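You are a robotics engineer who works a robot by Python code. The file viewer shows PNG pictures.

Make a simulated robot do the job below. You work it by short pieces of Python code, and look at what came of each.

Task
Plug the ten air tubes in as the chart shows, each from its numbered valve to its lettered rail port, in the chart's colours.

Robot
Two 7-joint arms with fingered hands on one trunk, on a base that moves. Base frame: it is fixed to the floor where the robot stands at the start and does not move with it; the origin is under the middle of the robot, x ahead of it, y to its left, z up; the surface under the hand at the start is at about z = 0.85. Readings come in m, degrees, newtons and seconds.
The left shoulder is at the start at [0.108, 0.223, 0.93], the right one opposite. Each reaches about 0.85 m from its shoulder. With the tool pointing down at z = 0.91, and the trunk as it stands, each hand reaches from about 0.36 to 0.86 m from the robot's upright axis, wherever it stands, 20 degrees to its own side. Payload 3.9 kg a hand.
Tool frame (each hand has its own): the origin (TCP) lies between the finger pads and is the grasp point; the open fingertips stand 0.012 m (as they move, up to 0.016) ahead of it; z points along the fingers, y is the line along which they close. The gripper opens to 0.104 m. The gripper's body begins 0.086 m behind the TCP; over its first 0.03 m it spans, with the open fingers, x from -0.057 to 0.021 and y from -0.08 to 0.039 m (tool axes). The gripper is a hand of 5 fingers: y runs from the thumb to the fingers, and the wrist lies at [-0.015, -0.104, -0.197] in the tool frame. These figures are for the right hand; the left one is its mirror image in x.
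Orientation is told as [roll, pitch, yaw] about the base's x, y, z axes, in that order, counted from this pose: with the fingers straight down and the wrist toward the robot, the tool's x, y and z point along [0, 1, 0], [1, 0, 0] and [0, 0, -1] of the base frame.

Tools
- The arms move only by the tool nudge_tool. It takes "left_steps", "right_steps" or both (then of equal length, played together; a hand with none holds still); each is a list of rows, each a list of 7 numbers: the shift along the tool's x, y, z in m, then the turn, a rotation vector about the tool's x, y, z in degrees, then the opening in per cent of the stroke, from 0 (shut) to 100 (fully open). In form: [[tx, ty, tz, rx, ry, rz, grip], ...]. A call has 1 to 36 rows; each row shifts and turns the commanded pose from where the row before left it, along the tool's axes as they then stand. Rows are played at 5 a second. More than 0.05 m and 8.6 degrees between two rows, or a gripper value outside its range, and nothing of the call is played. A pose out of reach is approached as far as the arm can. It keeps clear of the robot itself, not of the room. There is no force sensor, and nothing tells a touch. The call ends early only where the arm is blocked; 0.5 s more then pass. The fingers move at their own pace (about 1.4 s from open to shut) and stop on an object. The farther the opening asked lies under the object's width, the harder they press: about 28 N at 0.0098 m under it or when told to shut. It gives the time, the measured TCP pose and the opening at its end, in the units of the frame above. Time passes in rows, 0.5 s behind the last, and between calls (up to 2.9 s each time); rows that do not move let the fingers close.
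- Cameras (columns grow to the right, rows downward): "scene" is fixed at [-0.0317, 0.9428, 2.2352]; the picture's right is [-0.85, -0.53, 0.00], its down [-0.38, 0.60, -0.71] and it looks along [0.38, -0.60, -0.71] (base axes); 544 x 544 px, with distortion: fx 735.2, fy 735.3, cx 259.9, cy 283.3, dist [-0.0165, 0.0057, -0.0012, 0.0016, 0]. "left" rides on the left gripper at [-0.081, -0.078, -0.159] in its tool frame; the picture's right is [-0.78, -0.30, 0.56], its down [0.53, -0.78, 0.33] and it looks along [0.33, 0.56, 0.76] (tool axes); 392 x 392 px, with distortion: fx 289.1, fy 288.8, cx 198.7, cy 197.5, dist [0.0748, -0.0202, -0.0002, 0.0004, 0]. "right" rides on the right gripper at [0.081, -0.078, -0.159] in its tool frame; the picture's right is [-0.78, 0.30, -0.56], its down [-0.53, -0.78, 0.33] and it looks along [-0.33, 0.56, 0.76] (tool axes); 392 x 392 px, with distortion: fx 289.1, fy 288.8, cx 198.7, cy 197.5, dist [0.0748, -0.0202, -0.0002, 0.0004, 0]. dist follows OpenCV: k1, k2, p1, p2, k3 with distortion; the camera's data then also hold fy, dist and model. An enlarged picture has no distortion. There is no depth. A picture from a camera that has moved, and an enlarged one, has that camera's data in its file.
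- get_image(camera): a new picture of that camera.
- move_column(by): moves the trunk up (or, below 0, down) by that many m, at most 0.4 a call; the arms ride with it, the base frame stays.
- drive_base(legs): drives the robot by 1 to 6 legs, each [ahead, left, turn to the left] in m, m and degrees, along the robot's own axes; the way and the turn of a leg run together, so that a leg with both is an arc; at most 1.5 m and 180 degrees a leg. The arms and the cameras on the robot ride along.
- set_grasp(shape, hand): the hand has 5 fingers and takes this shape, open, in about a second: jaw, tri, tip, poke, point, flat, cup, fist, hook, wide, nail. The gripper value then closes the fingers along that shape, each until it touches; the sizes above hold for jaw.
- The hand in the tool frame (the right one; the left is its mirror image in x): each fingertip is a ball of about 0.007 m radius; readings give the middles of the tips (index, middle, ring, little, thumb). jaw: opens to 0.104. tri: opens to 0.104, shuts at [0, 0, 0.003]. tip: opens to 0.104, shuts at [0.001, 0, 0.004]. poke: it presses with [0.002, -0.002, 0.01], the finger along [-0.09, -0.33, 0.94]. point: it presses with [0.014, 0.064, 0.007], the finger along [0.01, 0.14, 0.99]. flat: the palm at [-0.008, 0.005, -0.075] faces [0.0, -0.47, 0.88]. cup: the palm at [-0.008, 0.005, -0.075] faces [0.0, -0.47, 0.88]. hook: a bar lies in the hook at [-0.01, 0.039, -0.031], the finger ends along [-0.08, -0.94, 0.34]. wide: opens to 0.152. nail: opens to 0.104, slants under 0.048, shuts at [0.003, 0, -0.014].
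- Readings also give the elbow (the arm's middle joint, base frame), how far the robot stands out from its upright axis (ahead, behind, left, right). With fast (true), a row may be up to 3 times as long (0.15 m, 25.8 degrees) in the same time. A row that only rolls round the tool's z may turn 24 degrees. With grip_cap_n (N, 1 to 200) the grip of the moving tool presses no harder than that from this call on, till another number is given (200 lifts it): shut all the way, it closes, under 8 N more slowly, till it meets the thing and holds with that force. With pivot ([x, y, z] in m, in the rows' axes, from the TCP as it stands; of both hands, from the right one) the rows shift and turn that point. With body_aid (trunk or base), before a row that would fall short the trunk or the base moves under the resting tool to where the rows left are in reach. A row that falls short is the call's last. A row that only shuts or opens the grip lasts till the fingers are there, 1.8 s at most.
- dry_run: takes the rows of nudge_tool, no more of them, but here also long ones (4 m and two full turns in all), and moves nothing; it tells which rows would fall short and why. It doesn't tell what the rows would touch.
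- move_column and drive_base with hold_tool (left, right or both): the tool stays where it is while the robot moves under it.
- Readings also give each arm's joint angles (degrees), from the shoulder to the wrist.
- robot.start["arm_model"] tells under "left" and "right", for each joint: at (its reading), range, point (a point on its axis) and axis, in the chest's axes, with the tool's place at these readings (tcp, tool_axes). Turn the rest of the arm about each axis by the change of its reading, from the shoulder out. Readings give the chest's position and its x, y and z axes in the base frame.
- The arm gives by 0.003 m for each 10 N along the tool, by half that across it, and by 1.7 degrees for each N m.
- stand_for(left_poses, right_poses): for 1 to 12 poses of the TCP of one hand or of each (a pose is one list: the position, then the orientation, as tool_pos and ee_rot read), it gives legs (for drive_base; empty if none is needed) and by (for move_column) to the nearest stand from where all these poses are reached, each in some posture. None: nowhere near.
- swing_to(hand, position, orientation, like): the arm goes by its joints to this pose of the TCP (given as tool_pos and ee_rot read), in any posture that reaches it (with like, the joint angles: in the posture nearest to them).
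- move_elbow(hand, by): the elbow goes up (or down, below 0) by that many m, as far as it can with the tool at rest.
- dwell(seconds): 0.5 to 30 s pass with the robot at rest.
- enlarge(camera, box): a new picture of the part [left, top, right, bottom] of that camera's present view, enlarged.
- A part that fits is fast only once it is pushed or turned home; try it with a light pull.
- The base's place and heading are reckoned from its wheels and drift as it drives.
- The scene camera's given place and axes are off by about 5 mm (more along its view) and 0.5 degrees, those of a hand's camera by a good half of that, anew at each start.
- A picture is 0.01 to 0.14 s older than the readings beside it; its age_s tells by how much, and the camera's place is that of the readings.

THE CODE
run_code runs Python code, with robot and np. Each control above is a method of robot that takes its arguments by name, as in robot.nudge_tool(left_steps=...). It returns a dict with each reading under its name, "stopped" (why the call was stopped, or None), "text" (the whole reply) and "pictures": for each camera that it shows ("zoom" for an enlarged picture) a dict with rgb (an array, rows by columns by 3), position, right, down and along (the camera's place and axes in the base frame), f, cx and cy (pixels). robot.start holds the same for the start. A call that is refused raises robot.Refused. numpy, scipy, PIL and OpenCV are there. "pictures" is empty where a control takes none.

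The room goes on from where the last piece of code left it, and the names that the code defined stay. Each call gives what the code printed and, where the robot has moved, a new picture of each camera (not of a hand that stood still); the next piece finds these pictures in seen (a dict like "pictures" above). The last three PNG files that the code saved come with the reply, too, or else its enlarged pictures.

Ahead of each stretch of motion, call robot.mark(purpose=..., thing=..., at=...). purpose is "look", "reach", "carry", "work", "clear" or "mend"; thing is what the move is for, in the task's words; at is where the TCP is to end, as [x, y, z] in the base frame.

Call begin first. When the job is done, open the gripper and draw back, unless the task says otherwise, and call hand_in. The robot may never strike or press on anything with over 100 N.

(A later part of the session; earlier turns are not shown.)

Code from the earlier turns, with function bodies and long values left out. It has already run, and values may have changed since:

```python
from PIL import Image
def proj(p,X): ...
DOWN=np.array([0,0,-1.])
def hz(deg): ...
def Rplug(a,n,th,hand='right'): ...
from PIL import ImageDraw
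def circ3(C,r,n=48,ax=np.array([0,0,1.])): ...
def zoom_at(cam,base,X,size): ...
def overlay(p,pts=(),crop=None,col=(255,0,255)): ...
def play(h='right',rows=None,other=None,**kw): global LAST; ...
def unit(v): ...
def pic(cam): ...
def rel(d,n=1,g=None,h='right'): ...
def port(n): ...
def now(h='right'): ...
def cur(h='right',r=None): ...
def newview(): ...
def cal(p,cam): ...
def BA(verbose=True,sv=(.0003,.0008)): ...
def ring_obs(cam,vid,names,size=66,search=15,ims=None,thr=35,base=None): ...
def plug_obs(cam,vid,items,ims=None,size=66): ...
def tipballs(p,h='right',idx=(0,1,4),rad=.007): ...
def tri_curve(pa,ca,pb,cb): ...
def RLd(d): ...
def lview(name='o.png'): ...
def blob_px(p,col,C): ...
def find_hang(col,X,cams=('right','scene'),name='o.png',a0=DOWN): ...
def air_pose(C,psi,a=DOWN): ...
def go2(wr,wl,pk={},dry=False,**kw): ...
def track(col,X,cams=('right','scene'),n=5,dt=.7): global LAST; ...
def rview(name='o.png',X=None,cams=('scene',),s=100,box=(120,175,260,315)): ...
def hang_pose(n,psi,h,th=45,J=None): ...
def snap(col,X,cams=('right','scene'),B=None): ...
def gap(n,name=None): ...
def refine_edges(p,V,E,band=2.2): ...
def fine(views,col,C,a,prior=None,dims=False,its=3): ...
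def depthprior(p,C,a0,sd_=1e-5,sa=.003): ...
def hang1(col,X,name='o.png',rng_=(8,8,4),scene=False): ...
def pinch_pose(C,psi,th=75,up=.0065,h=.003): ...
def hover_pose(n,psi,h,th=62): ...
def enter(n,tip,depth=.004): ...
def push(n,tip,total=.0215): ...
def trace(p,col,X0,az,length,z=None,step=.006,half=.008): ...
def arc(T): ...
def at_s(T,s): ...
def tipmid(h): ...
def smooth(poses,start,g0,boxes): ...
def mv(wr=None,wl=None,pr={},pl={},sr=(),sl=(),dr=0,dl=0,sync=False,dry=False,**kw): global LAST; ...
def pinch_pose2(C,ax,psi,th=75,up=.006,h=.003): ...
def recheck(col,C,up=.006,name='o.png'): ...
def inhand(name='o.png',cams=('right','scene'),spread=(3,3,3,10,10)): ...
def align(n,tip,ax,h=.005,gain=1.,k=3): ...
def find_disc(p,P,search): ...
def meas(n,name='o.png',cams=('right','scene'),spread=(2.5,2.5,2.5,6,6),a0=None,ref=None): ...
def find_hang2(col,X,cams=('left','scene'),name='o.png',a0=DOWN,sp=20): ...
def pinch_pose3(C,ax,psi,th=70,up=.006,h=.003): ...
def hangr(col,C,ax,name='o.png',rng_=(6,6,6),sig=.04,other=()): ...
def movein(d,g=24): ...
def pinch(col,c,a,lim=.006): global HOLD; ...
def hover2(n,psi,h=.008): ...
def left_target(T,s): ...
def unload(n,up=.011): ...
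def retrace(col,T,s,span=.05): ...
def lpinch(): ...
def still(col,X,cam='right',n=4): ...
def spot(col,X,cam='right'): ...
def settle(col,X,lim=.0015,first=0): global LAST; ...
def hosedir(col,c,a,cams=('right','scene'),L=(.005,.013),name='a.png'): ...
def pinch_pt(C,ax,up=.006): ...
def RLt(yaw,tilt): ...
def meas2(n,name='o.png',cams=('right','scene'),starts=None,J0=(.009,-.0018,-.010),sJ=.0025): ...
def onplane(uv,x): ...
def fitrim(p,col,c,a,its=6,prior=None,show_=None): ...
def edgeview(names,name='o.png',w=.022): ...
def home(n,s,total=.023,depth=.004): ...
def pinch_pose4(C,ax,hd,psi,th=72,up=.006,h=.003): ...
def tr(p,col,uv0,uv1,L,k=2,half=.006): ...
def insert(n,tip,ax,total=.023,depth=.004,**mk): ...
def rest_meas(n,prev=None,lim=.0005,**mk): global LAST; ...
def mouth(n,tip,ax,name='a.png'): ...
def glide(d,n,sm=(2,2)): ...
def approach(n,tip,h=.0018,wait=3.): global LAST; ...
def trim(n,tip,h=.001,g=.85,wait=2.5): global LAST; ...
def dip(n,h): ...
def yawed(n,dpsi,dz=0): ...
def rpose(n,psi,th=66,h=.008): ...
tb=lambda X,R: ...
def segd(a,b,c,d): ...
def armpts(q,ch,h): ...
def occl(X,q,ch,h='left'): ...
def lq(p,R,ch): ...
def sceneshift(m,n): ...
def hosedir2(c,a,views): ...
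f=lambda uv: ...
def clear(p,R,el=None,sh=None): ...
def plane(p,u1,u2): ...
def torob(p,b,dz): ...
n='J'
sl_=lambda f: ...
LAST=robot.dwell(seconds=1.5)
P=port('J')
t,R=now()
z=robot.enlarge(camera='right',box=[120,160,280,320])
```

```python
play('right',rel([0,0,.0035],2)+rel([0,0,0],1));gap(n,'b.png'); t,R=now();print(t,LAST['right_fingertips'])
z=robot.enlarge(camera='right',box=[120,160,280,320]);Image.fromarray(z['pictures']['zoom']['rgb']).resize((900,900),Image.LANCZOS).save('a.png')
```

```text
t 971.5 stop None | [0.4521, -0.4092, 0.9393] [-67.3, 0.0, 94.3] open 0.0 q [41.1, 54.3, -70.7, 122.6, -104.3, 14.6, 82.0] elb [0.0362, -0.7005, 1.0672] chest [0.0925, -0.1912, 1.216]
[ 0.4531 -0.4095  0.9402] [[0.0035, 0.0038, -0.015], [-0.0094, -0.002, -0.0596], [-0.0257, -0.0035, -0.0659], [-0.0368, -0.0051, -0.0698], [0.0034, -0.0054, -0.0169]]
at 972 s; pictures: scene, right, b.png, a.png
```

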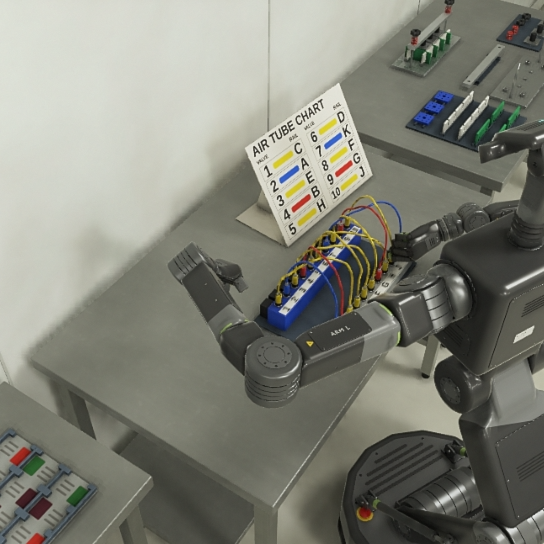

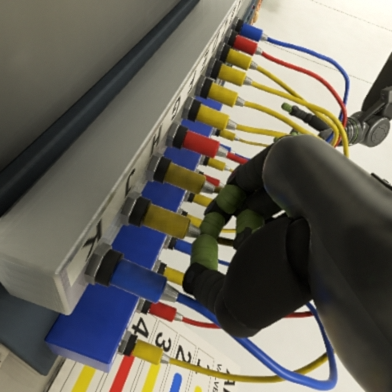

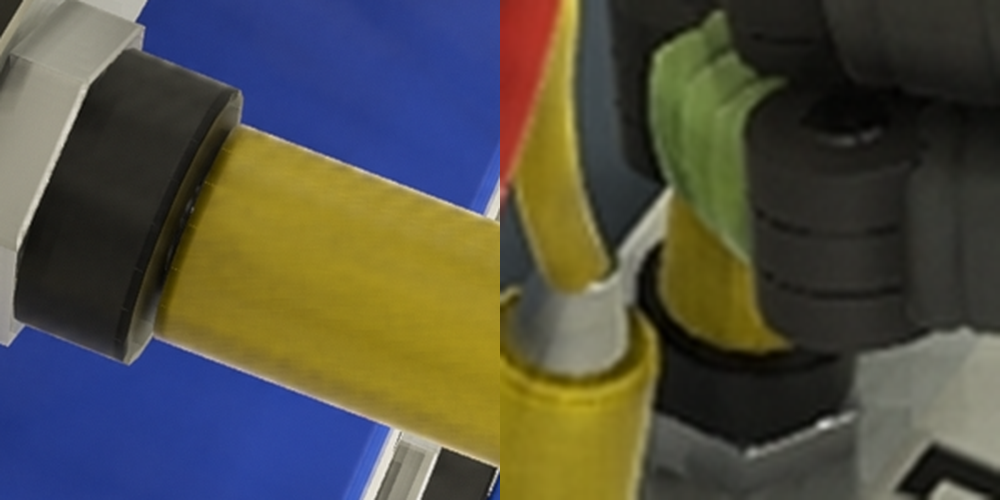

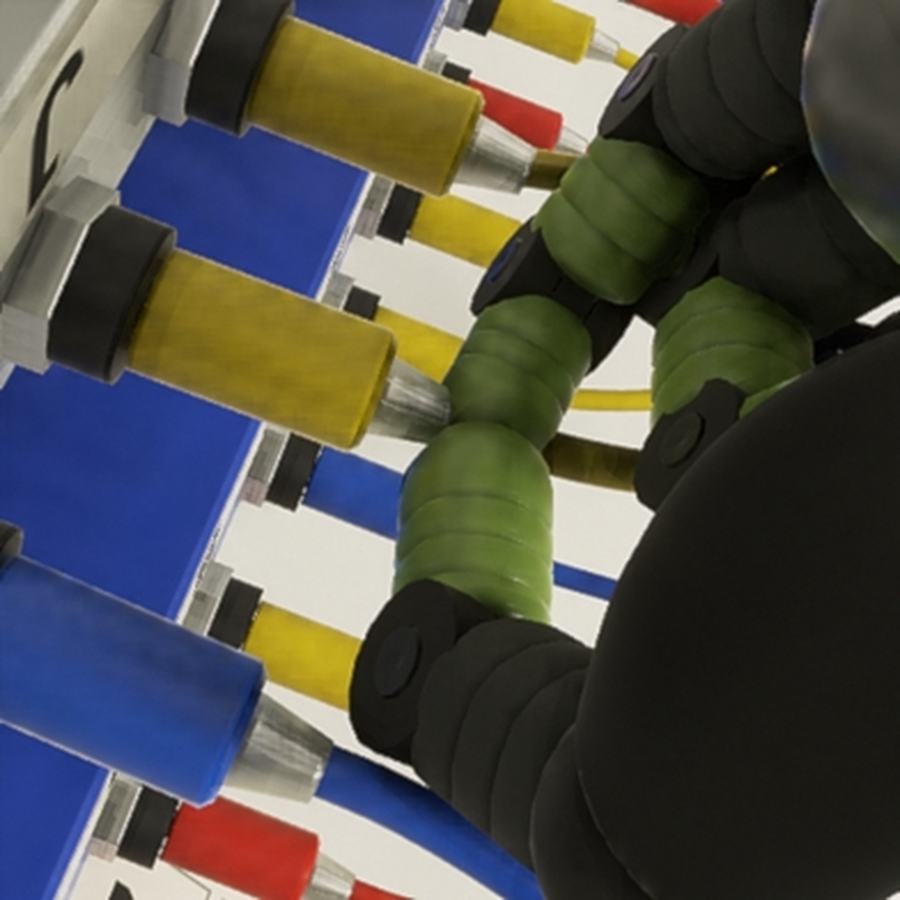

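```python
e=np.array([.335,-.50,.995])
robot.mark(purpose='clear',thing='yellow tube 10 at rail port J',at=e.tolist())
play('right',rel([0,0,0],1,8))
t,R=now()
mv([(t-R[:,2]*.02+[0,0,.002],R,10,.4),(t-R[:,2]*.052+[0,0,.008],Rplug(DOWN,hz(12),67),18,.7),(np.array([.372,-.44,.98]),Rplug(DOWN,hz(22),68),40),(e,Rplug(DOWN,hz(34),70),95)],pr=dict(vmax=.025))
```

```text
t 972.9 stop None | [0.452, -0.4093, 0.9399] [-67.3, 0.0, 94.3] open 0.0104 q [41.1, 54.3, -70.6, 122.7, -104.4, 14.8, 82.4] elb [0.0362, -0.7005, 1.0672] chest [0.0923, -0.1903, 1.216]
12 rows
t 976.2 stop None | [0.3332, -0.5016, 0.9953] [-69.8, 0.3, 123.6] open 0.0932 q [32.1, 74.3, -49.6, 113.9, -32.7, 61.4, 9.7] elb [-0.0525, -0.7181, 1.1346] chest [0.0905, -0.1923, 1.2181]
at 976 s; pictures: scene, right
```

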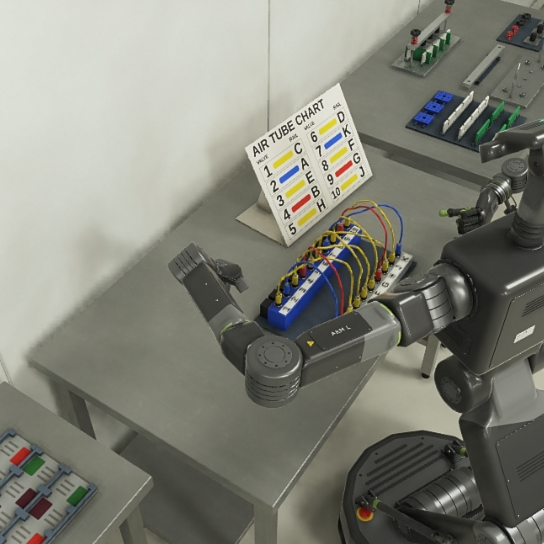

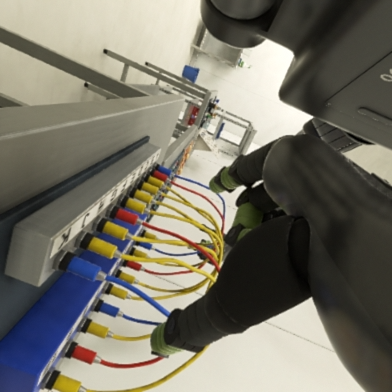

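```python
z=robot.enlarge(camera='scene',box=[255,180,425,350]);Image.fromarray(z['pictures']['zoom']['rgb']).resize((1300,1300),Image.LANCZOS).save('a.png')
z=robot.enlarge(camera='scene',box=[230,75,400,245]);Image.fromarray(z['pictures']['zoom']['rgb']).resize((800,800),Image.LANCZOS).save('c.png')
B=cal(pic('right'),'right');ims=[]
names=list('ABCDEFGHJK')+list(range(1,11))
def pn(k):
    try:return port(k)
    except Exception: return port(str(k))
for k in names:
    P_=pn(k);s=max(24,int(290*.034/((P_-B['position'])@B['along'])))
    try:im=Image.fromarray(zoom_at('right',B,P_+[0,0,.004],s)['rgb']).resize((330,330),Image.LANCZOS)
    except Exception as ex:im=Image.new('RGB',(330,330));print(k,ex)
    im=Image.fromarray((255*(np.asarray(im)/255.)**.7).astype(np.uint8));ImageDraw.Draw(im).text((5,5),str(k),fill=(255,0,255));ims.append(np.asarray(im))
Image.fromarray(np.vstack([np.hstack(ims[i:i+5]) for i in range(0,20,5)])).save('b.png')
```

```text
at 976 s; pictures: a.png, c.png, b.png
```

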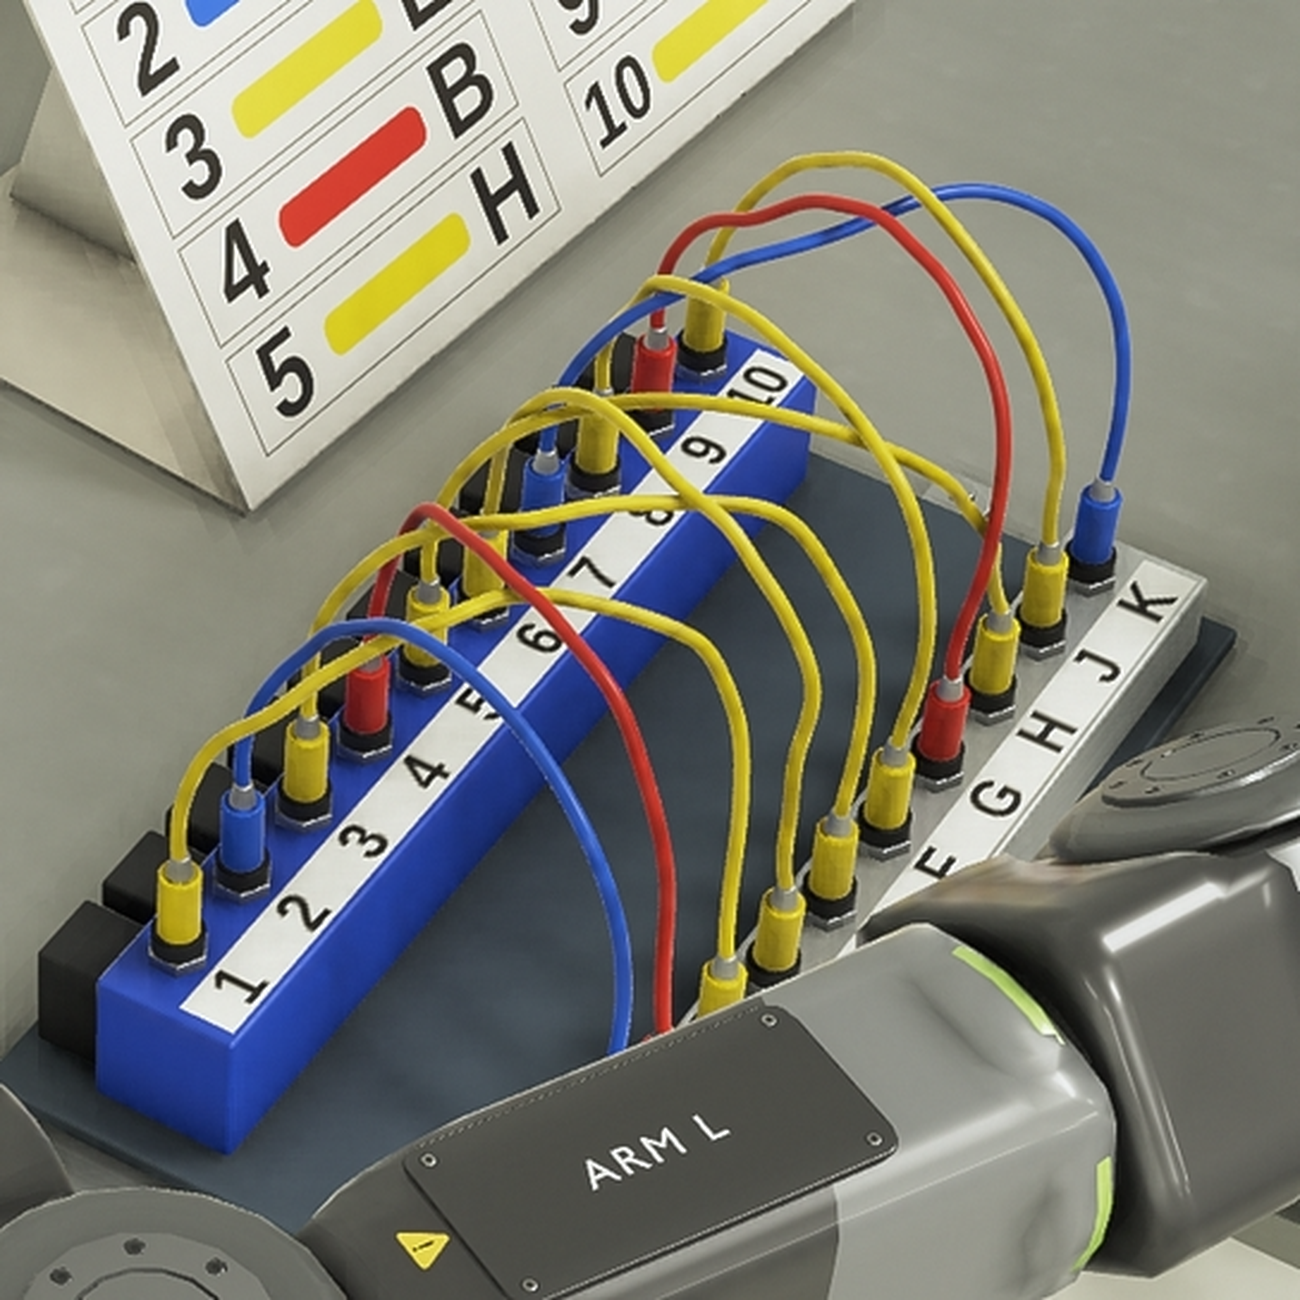

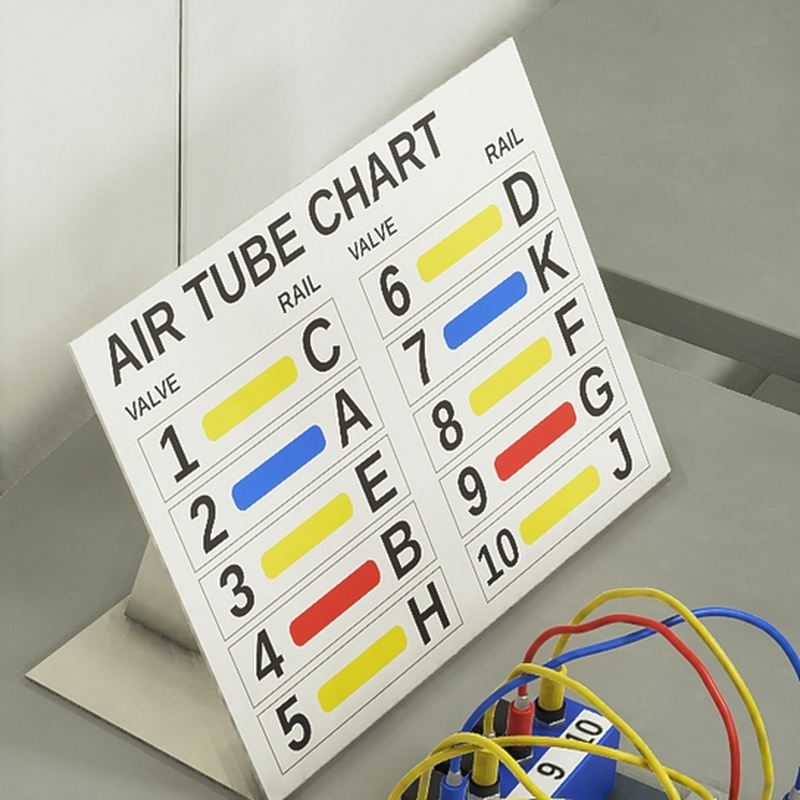

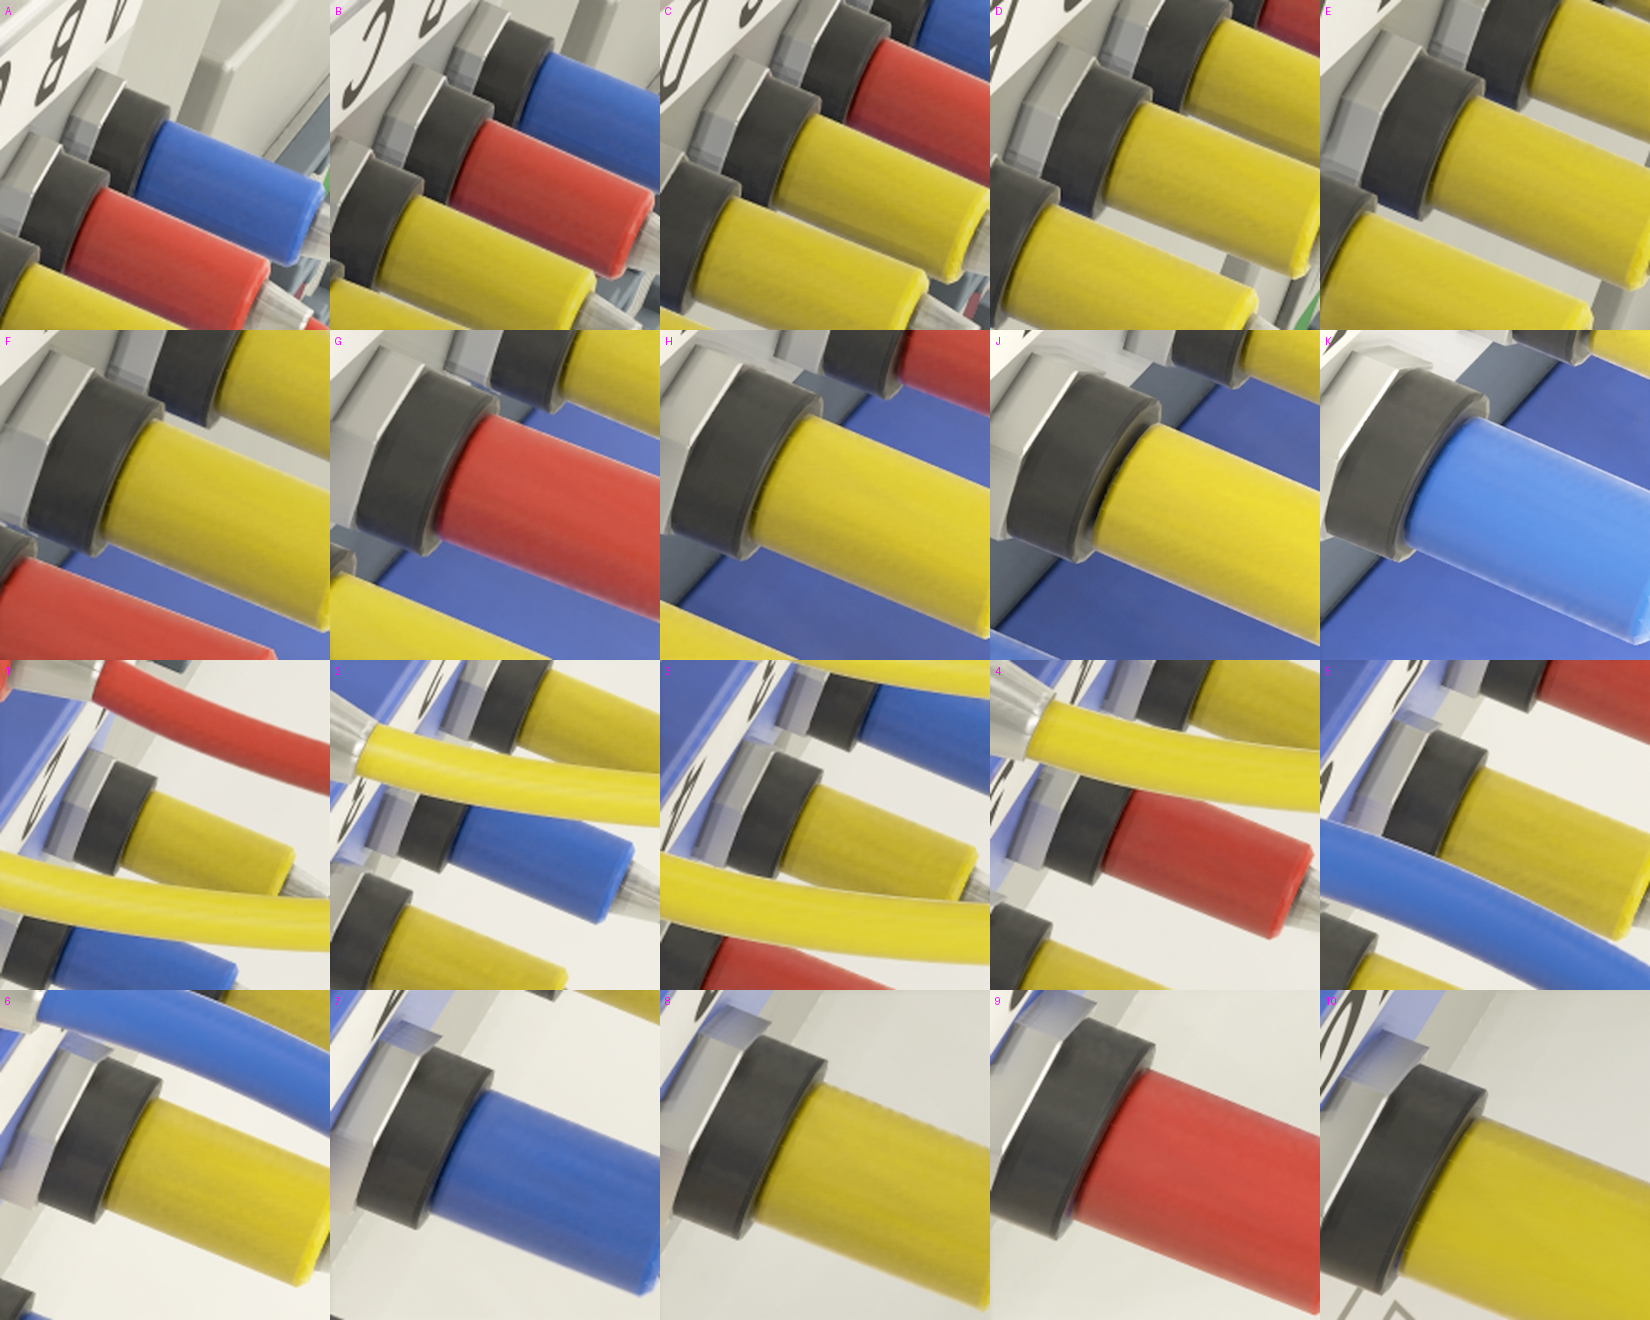

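```python
B=cal(pic('right'),'right');ims=[];print(B['position'])
for k in ['G','H','J','K',9,10]:
    P_=pn(k);s=max(16,int(290*.024/((P_-B['position'])@B['along'])))
    q=zoom_at('right',B,P_+[0,0,.0],s);d=(P_-B['position'])@B['along'];print(k,s,q['rgb'].shape,'px/mm at 600',q['f']/np.linalg.norm(P_-B['position'])/1e3*600/q['rgb'].shape[0],'elev',np.degrees(np.arcsin(unit(B['position']-P_)[2])))
    im=Image.fromarray(q['rgb']).resize((600,600),Image.LANCZOS)
    im=Image.fromarray((255*(np.asarray(im)/255.)**.55).astype(np.uint8));ImageDraw.Draw(im).text((5,5),str(k),fill=(255,0,255));ims.append(np.asarray(im))
Image.fromarray(np.vstack([np.hstack(ims[i:i+3]) for i in (0,3)])).save('b.png')
```

```text
[ 0.2334 -0.6632  0.975 ]
G 18 (392, 392, 3) px/mm at 600 18.150053118929947 elev 10.560344322517278
H 20 (392, 392, 3) px/mm at 600 19.734912390129196 elev 11.494518541514841
J 22 (392, 392, 3) px/mm at 600 21.535407762406198 elev 12.559583196140432
K 25 (392, 392, 3) px/mm at 600 23.1057809696093 elev 13.76304413741554
9 19 (392, 392, 3) px/mm at 600 16.288550522339115 elev 6.5724947655710775
10 21 (392, 392, 3) px/mm at 600 17.114076334457526 elev 6.9071810424084905
at 976 s; pictures: b.png
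```

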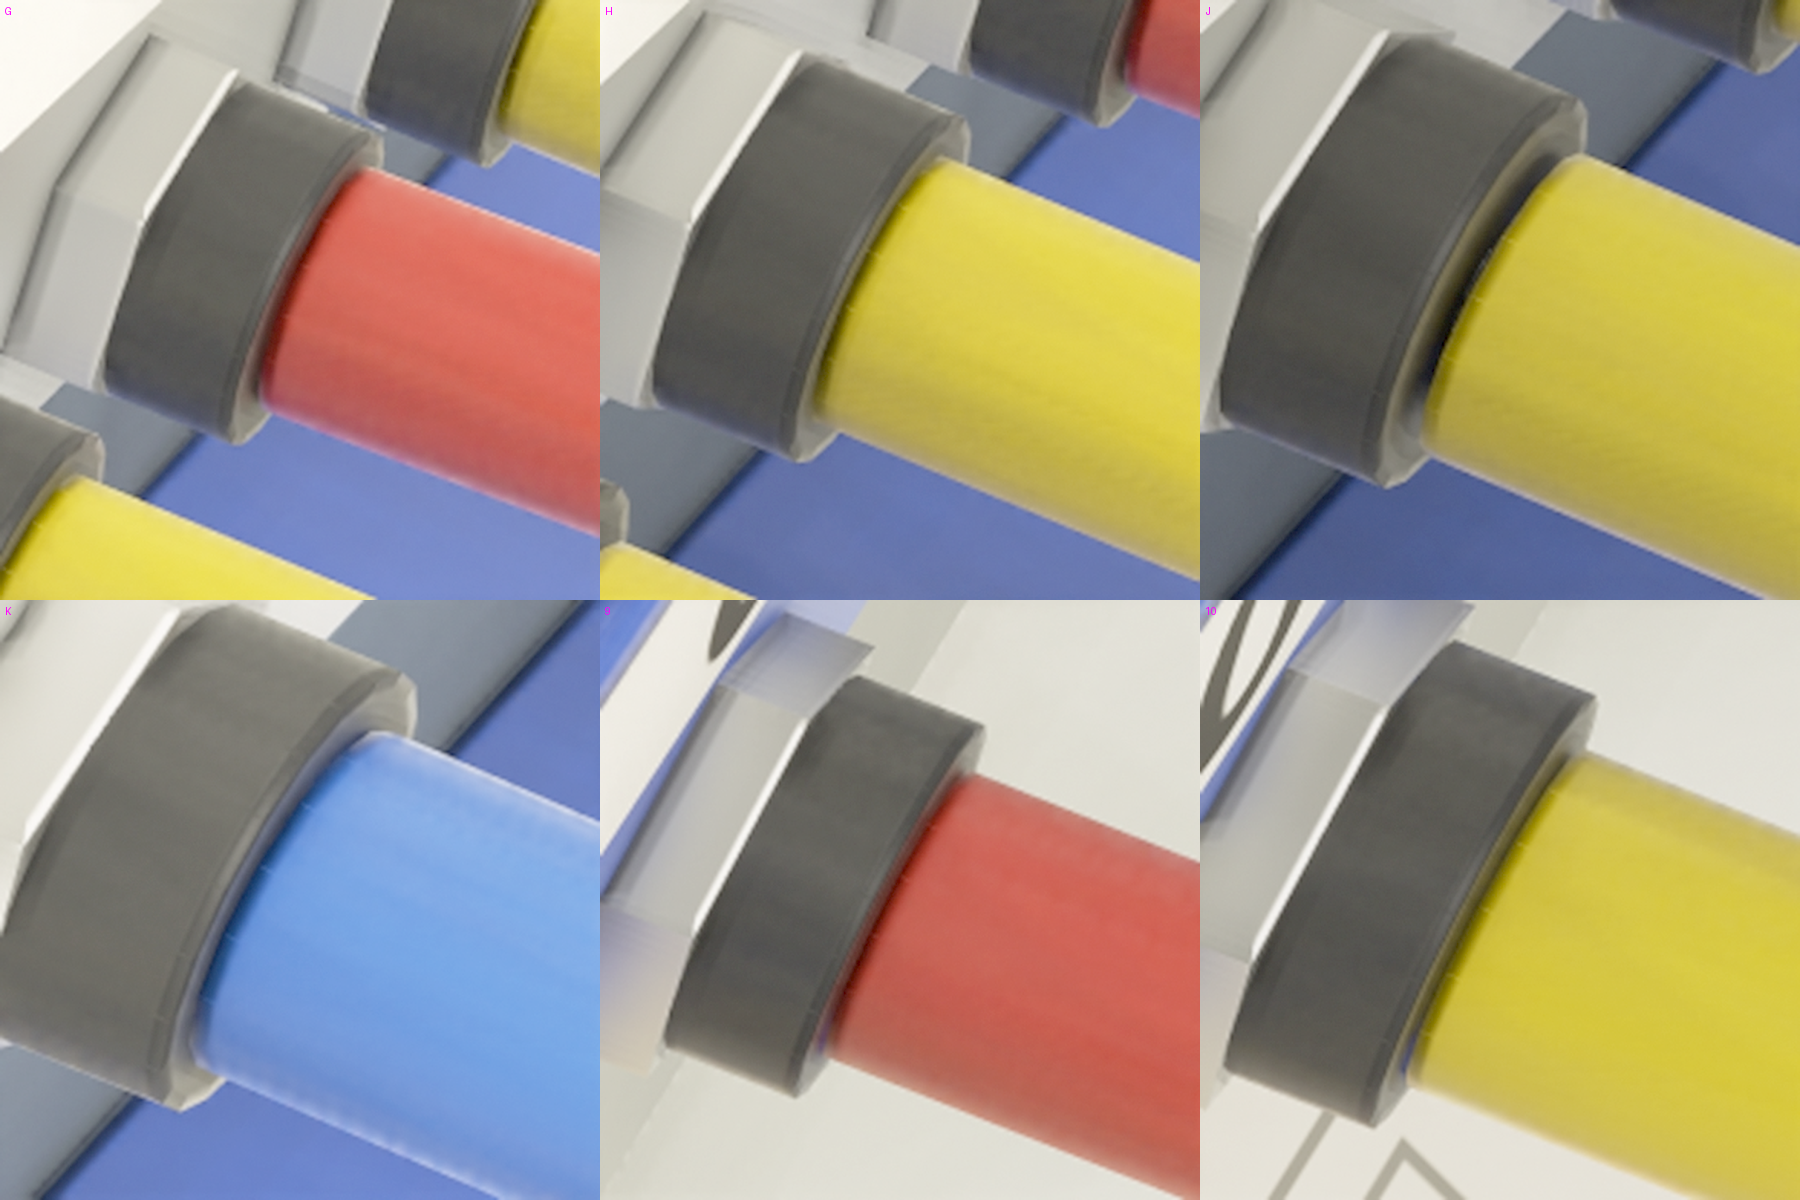

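```python
RJ=R.copy();tJ=np.array([.4518,-.4088,.9367])
robot.mark(purpose='mend',thing='yellow tube 10 plug in rail port J: press flush again',at=tJ.tolist())
mv([(np.array([.372,-.44,.978]),Rplug(DOWN,hz(22),68),35),(tJ-RJ[:,2]*.052+[0,0,.006],Rplug(DOWN,hz(12),67),14,.7),(tJ-RJ[:,2]*.016+[0,0,-.002],RJ,9,.4)],pr=dict(vmax=.025))
t,R=now();print(t,tJ-RJ[:,2]*.016+[0,0,-.002])
def look(name='a.png'):
    t,R=now();B=cal(pic('right'),'right');p=cal(zoom_at('right',B,P+[0,0,.028],130),'right');pts=[]
    for x in np.array(LAST['right_fingertips'])[[0,4]]:
        X=t+R@x;print(((X-P)*1e3).round(1));c=proj(p,X);r=.007*p['f']/((X-p['position'])@p['along']);a=np.linspace(0,6.28,120);pts.append(np.c_[c[0]+r*np.cos(a),c[1]+r*np.sin(a)])
    for h,r in((0,.0093),(.001,.00676),(.027,.00676),(.035,.0032)):pts.append(proj(p,circ3(P+[0,0,h],r,60)))
    overlay(p,pts).resize((1000,1000),Image.LANCZOS).save(name)
look()
z=robot.enlarge(camera='scene',box=[365,220,435,290]);Image.fromarray(z['pictures']['zoom']['rgb']).resize((900,900),Image.LANCZOS).save('c.png')
```

```text
10 rows
t 978.7 stop None | [0.4346, -0.4095, 0.9418] [-67.0, 0.0, 94.5] open 0.01 q [44.6, 57.6, -76.3, 125.5, -108.6, 11.5, 87.6] elb [0.0305, -0.7083, 1.0816] chest [0.0915, -0.191, 1.2172]
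[ 0.4358 -0.4083  0.9417] [ 0.4371 -0.4099  0.9409]
[-15.4  12.4  42. ]
[-15.2 -12.   41.3]
at 979 s; pictures: scene, right, a.png, c.png
```

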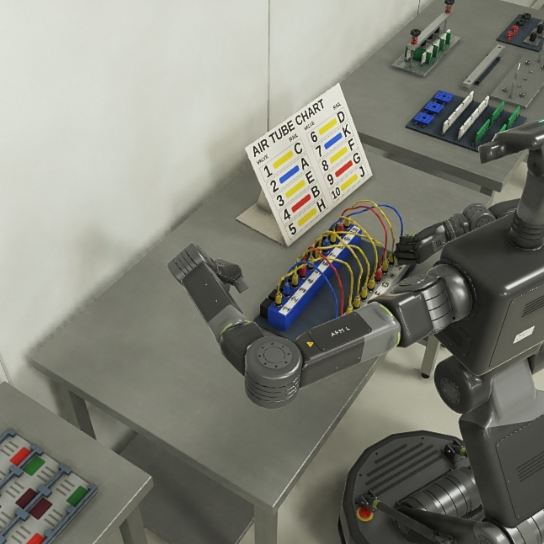

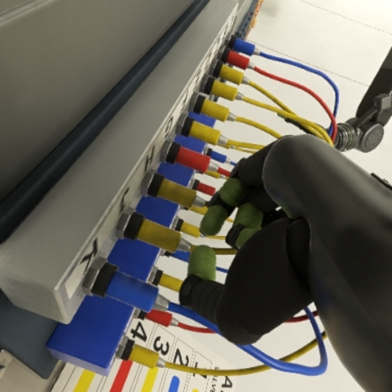

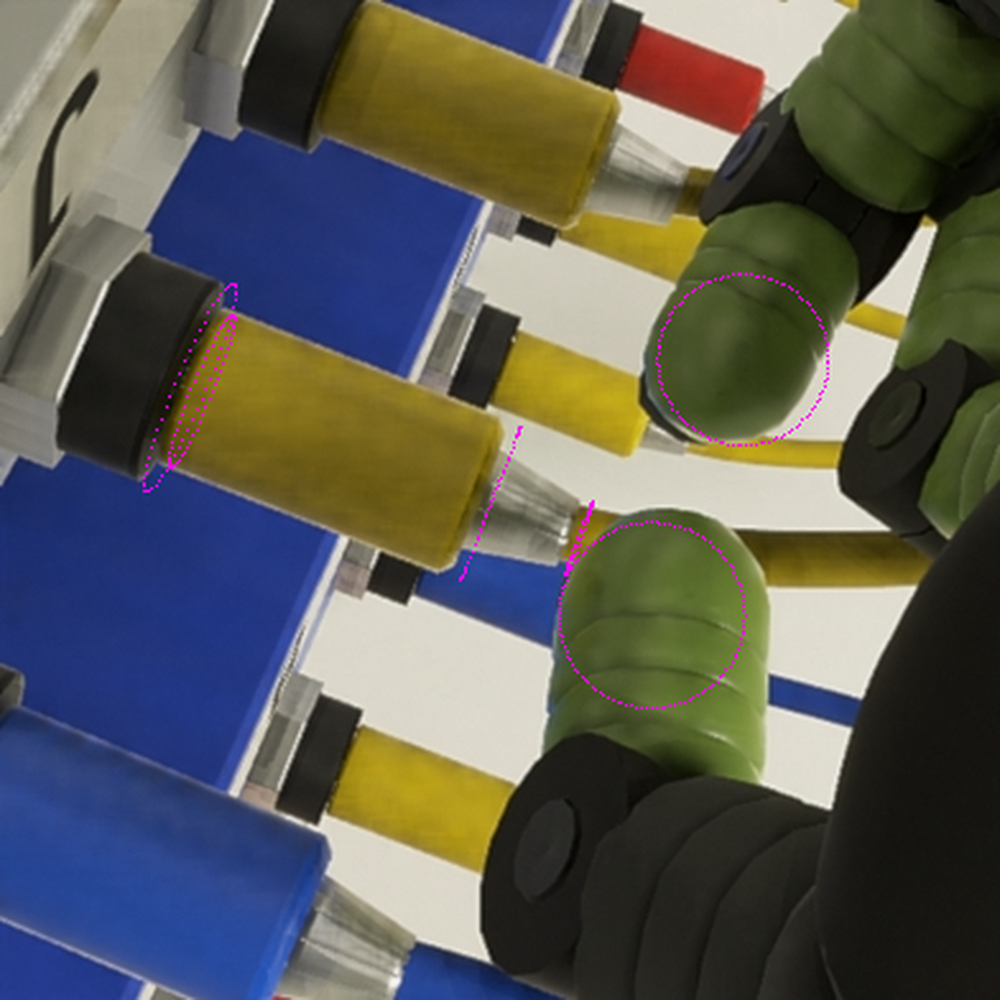

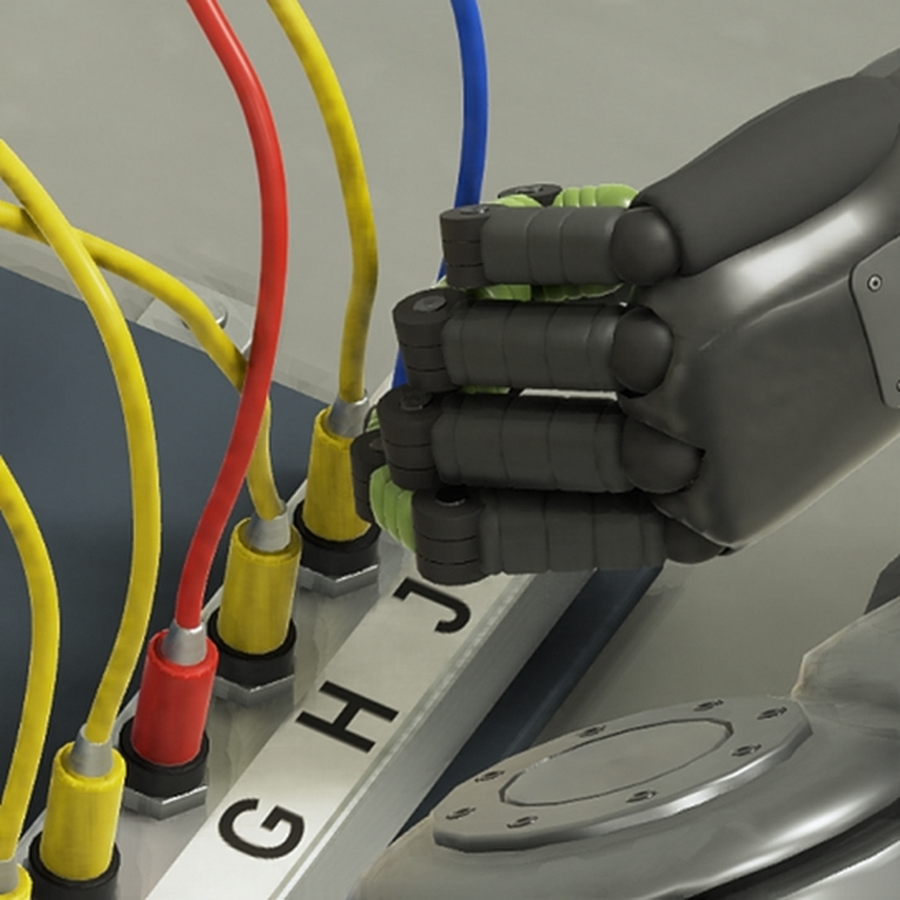

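```python
edgeview(['G','H','J','K',9,10] if True else None,'b.png',w=.024)
```

```text
Traceback (most recent call last):
  File "code350", line 1, in <module>
    edgeview(['G','H','J','K',9,10] if True else None,'b.png',w=.024)
    ~~~~~~~~^^^^^^^^^^^^^^^^^^^^^^^^^^^^^^^^^^^^^^^^^^^^^^^^^^^^^^^^^
  File "code160", line 4, in edgeview
    P_=port(n);s=max(24,int(290*w/((P_-B['position'])@B['along'])));im=Image.fromarray(zoom_at('right',B,P_,s)['rgb']).resize((600,600),Image.LANCZOS);ims.append((255*(np.asarray(im)/255.)**.6).astype(np.uint8))
  File "code32", line 9, in port
    def port(n): return w2e(port_w(n),CAL['ep'][EP])
                            ~~~~~~^^^
  File "code19", line 6, in port_w
    if n.isdigit(): return np.array([b[0],b[1],b[6]])+ey*b[3]*(int(n)-1)
       ^^^^^^^^^
AttributeError: 'int' object has no attribute 'isdigit'
at 979 s; pictures: 3625_zoom.png, 3626_zoom.png, 3627_zoom.png
```

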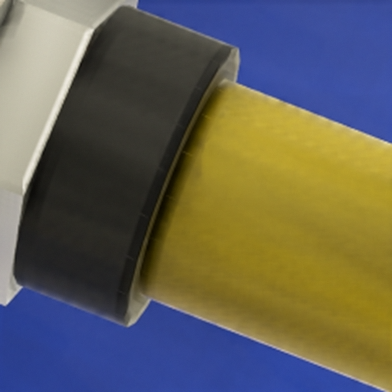

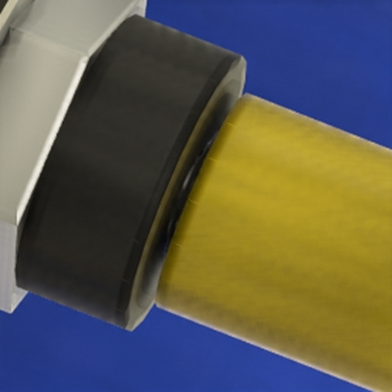

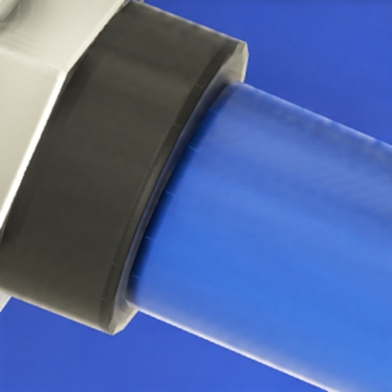

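```python
play('right',rel([.0105,.0002,-.003],2,8)+rel([.0052,.0001,-.0018],1,6)+rel([0,0,0],1,6)+rel([0,0,0],1,0)+rel([0,0,0],1,0),grip_cap_n=20);look();gap(n,'b.png');print(now()[0],LAST['right_fingertips'])
```

```text
t 980.9 stop None | [0.4501, -0.41, 0.9383] [-67.1, 0.1, 94.4] open 0.0024 q [48.4, 55.7, -79.6, 122.7, -107.6, 10.3, 87.8] elb [0.0462, -0.711, 1.0821] chest [0.0922, -0.1905, 1.2152]
[-0.7  6.7 35.8]
[-0.1 -8.8 39.9]
[ 0.4505 -0.4096  0.9385] [[0.0055, 0.0065, -0.0135], [-0.0089, -0.0037, -0.0532], [-0.0252, -0.0061, -0.0599], [-0.0361, -0.0068, -0.0675], [0.002, -0.009, -0.0156]]
at 981 s; pictures: scene, right, a.png, b.png
```

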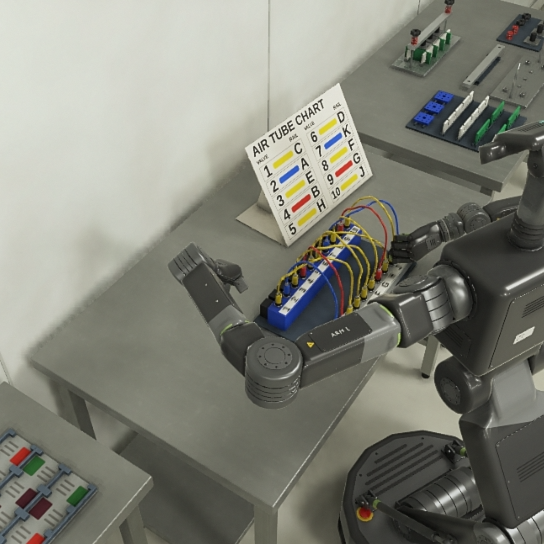

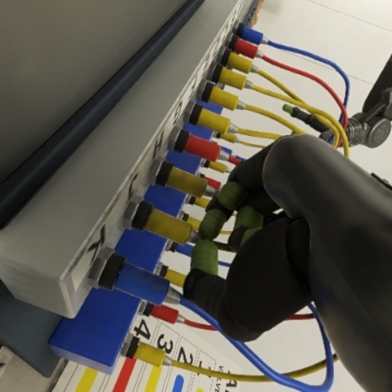

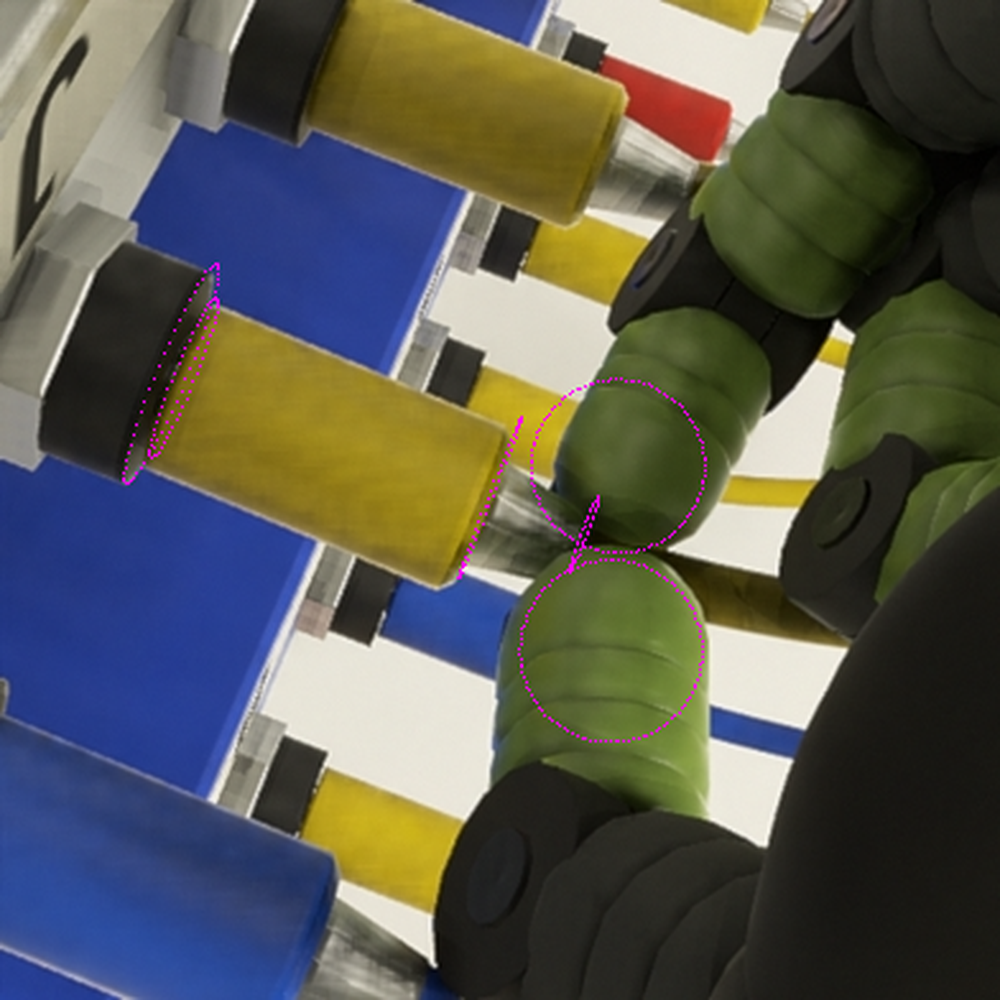

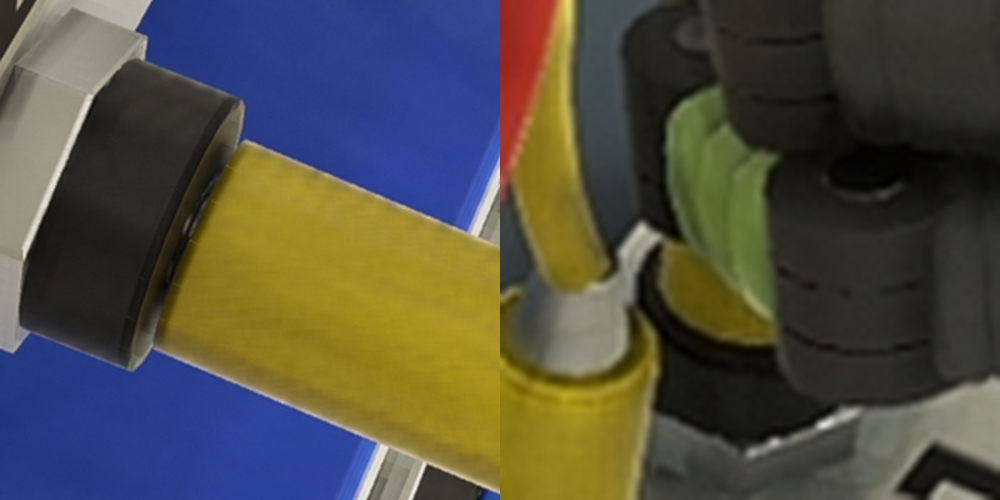

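```python
play('right',rel([.0008,0,-.0085],4)+rel([0,0,0],1));look();gap(n,'b.png');print(now()[0],LAST['right_fingertips'])
```

```text
t 982.6 stop None | [0.4524, -0.4075, 0.9353] [-67.7, -0.3, 94.4] open 0.0028 q [49.1, 55.1, -81.1, 121.7, -105.3, 8.6, 85.3] elb [0.0506, -0.7095, 1.0854] chest [0.0907, -0.1908, 1.2166]
[ 2.2 12.6 30.3]
[ 4.5 -2.1 38.1]
[ 0.4524 -0.4072  0.9332] [[0.0088, 0.0068, -0.0135], [-0.0076, -0.0039, -0.0553], [-0.0244, -0.0061, -0.0625], [-0.0364, -0.0072, -0.0687], [0.001, -0.0079, -0.0155]]
at 983 s; pictures: scene, right, a.png, b.png
```

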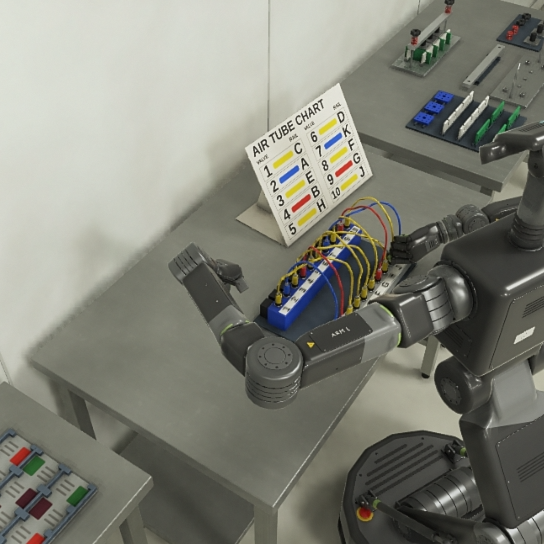

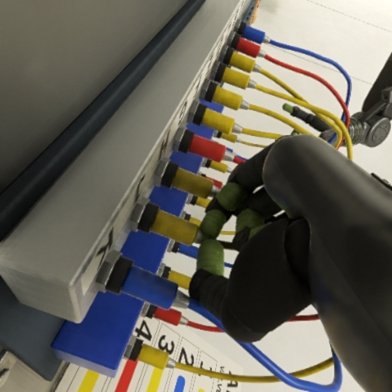

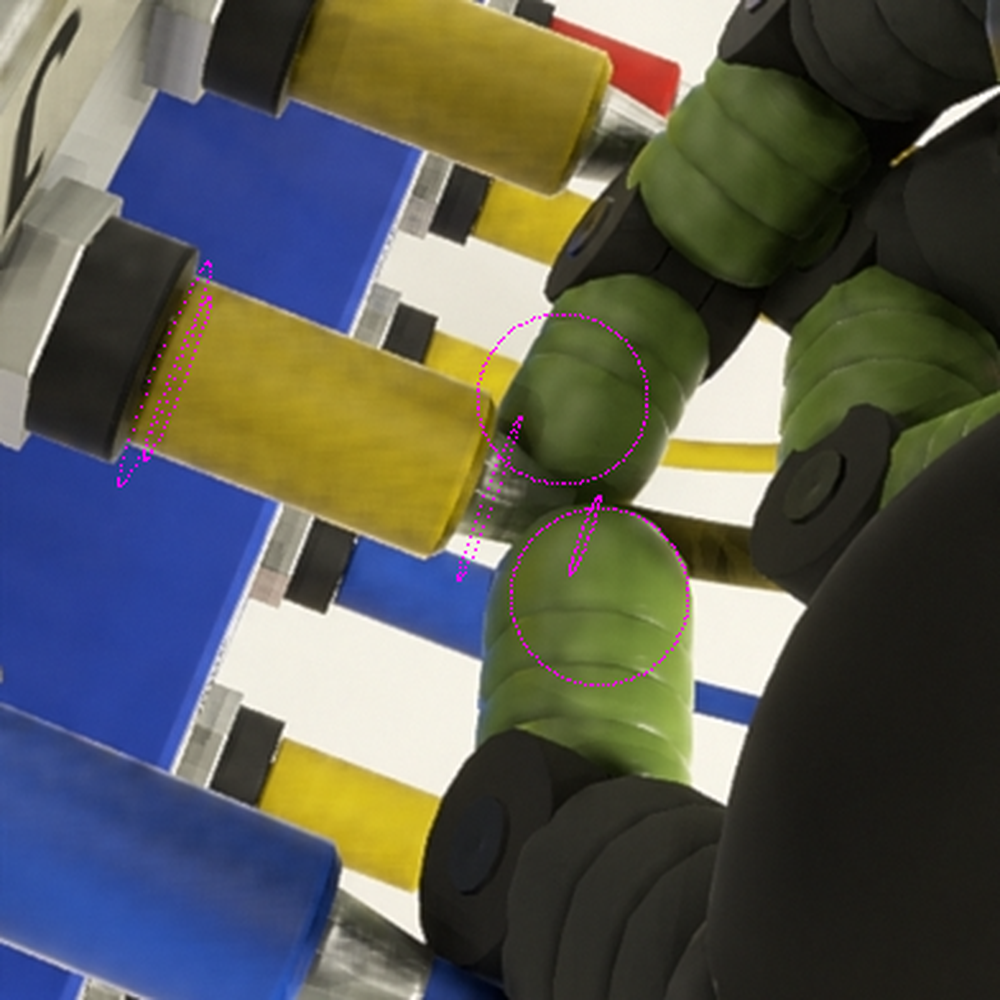

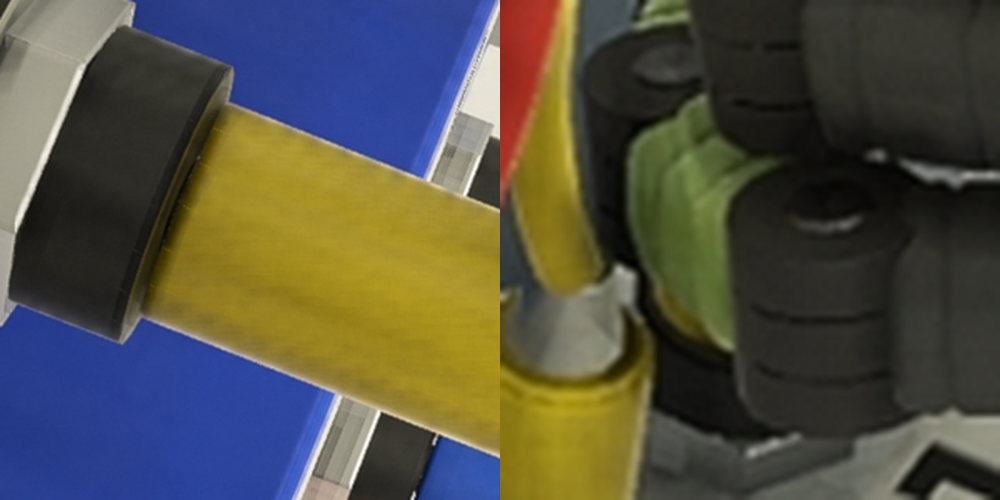

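```python
play('right',rel([-.0018,-.0018,-.001],2)+rel([0,0,0],1));look();gap(n,'b.png');print(now()[0],LAST['right_fingertips'])
```

```text
t 984.4 stop None | [0.4506, -0.4096, 0.9326] [-67.5, -0.3, 94.4] open 0.0017 q [49.7, 55.6, -82.2, 121.7, -103.9, 8.0, 83.9] elb [0.0467, -0.7098, 1.0823] chest [0.0911, -0.1909, 1.2165]
[ 0.9  7.8 31.8]
[ 0.7 -5.2 37.8]
[ 0.4518 -0.4088  0.9331] [[0.004, 0.0068, -0.0138], [-0.0076, -0.002, -0.0576], [-0.0255, -0.0046, -0.0652], [-0.0374, -0.0054, -0.0697], [-0.0011, -0.0061, -0.0172]]
at 984 s; pictures: scene, a.png, b.png
```

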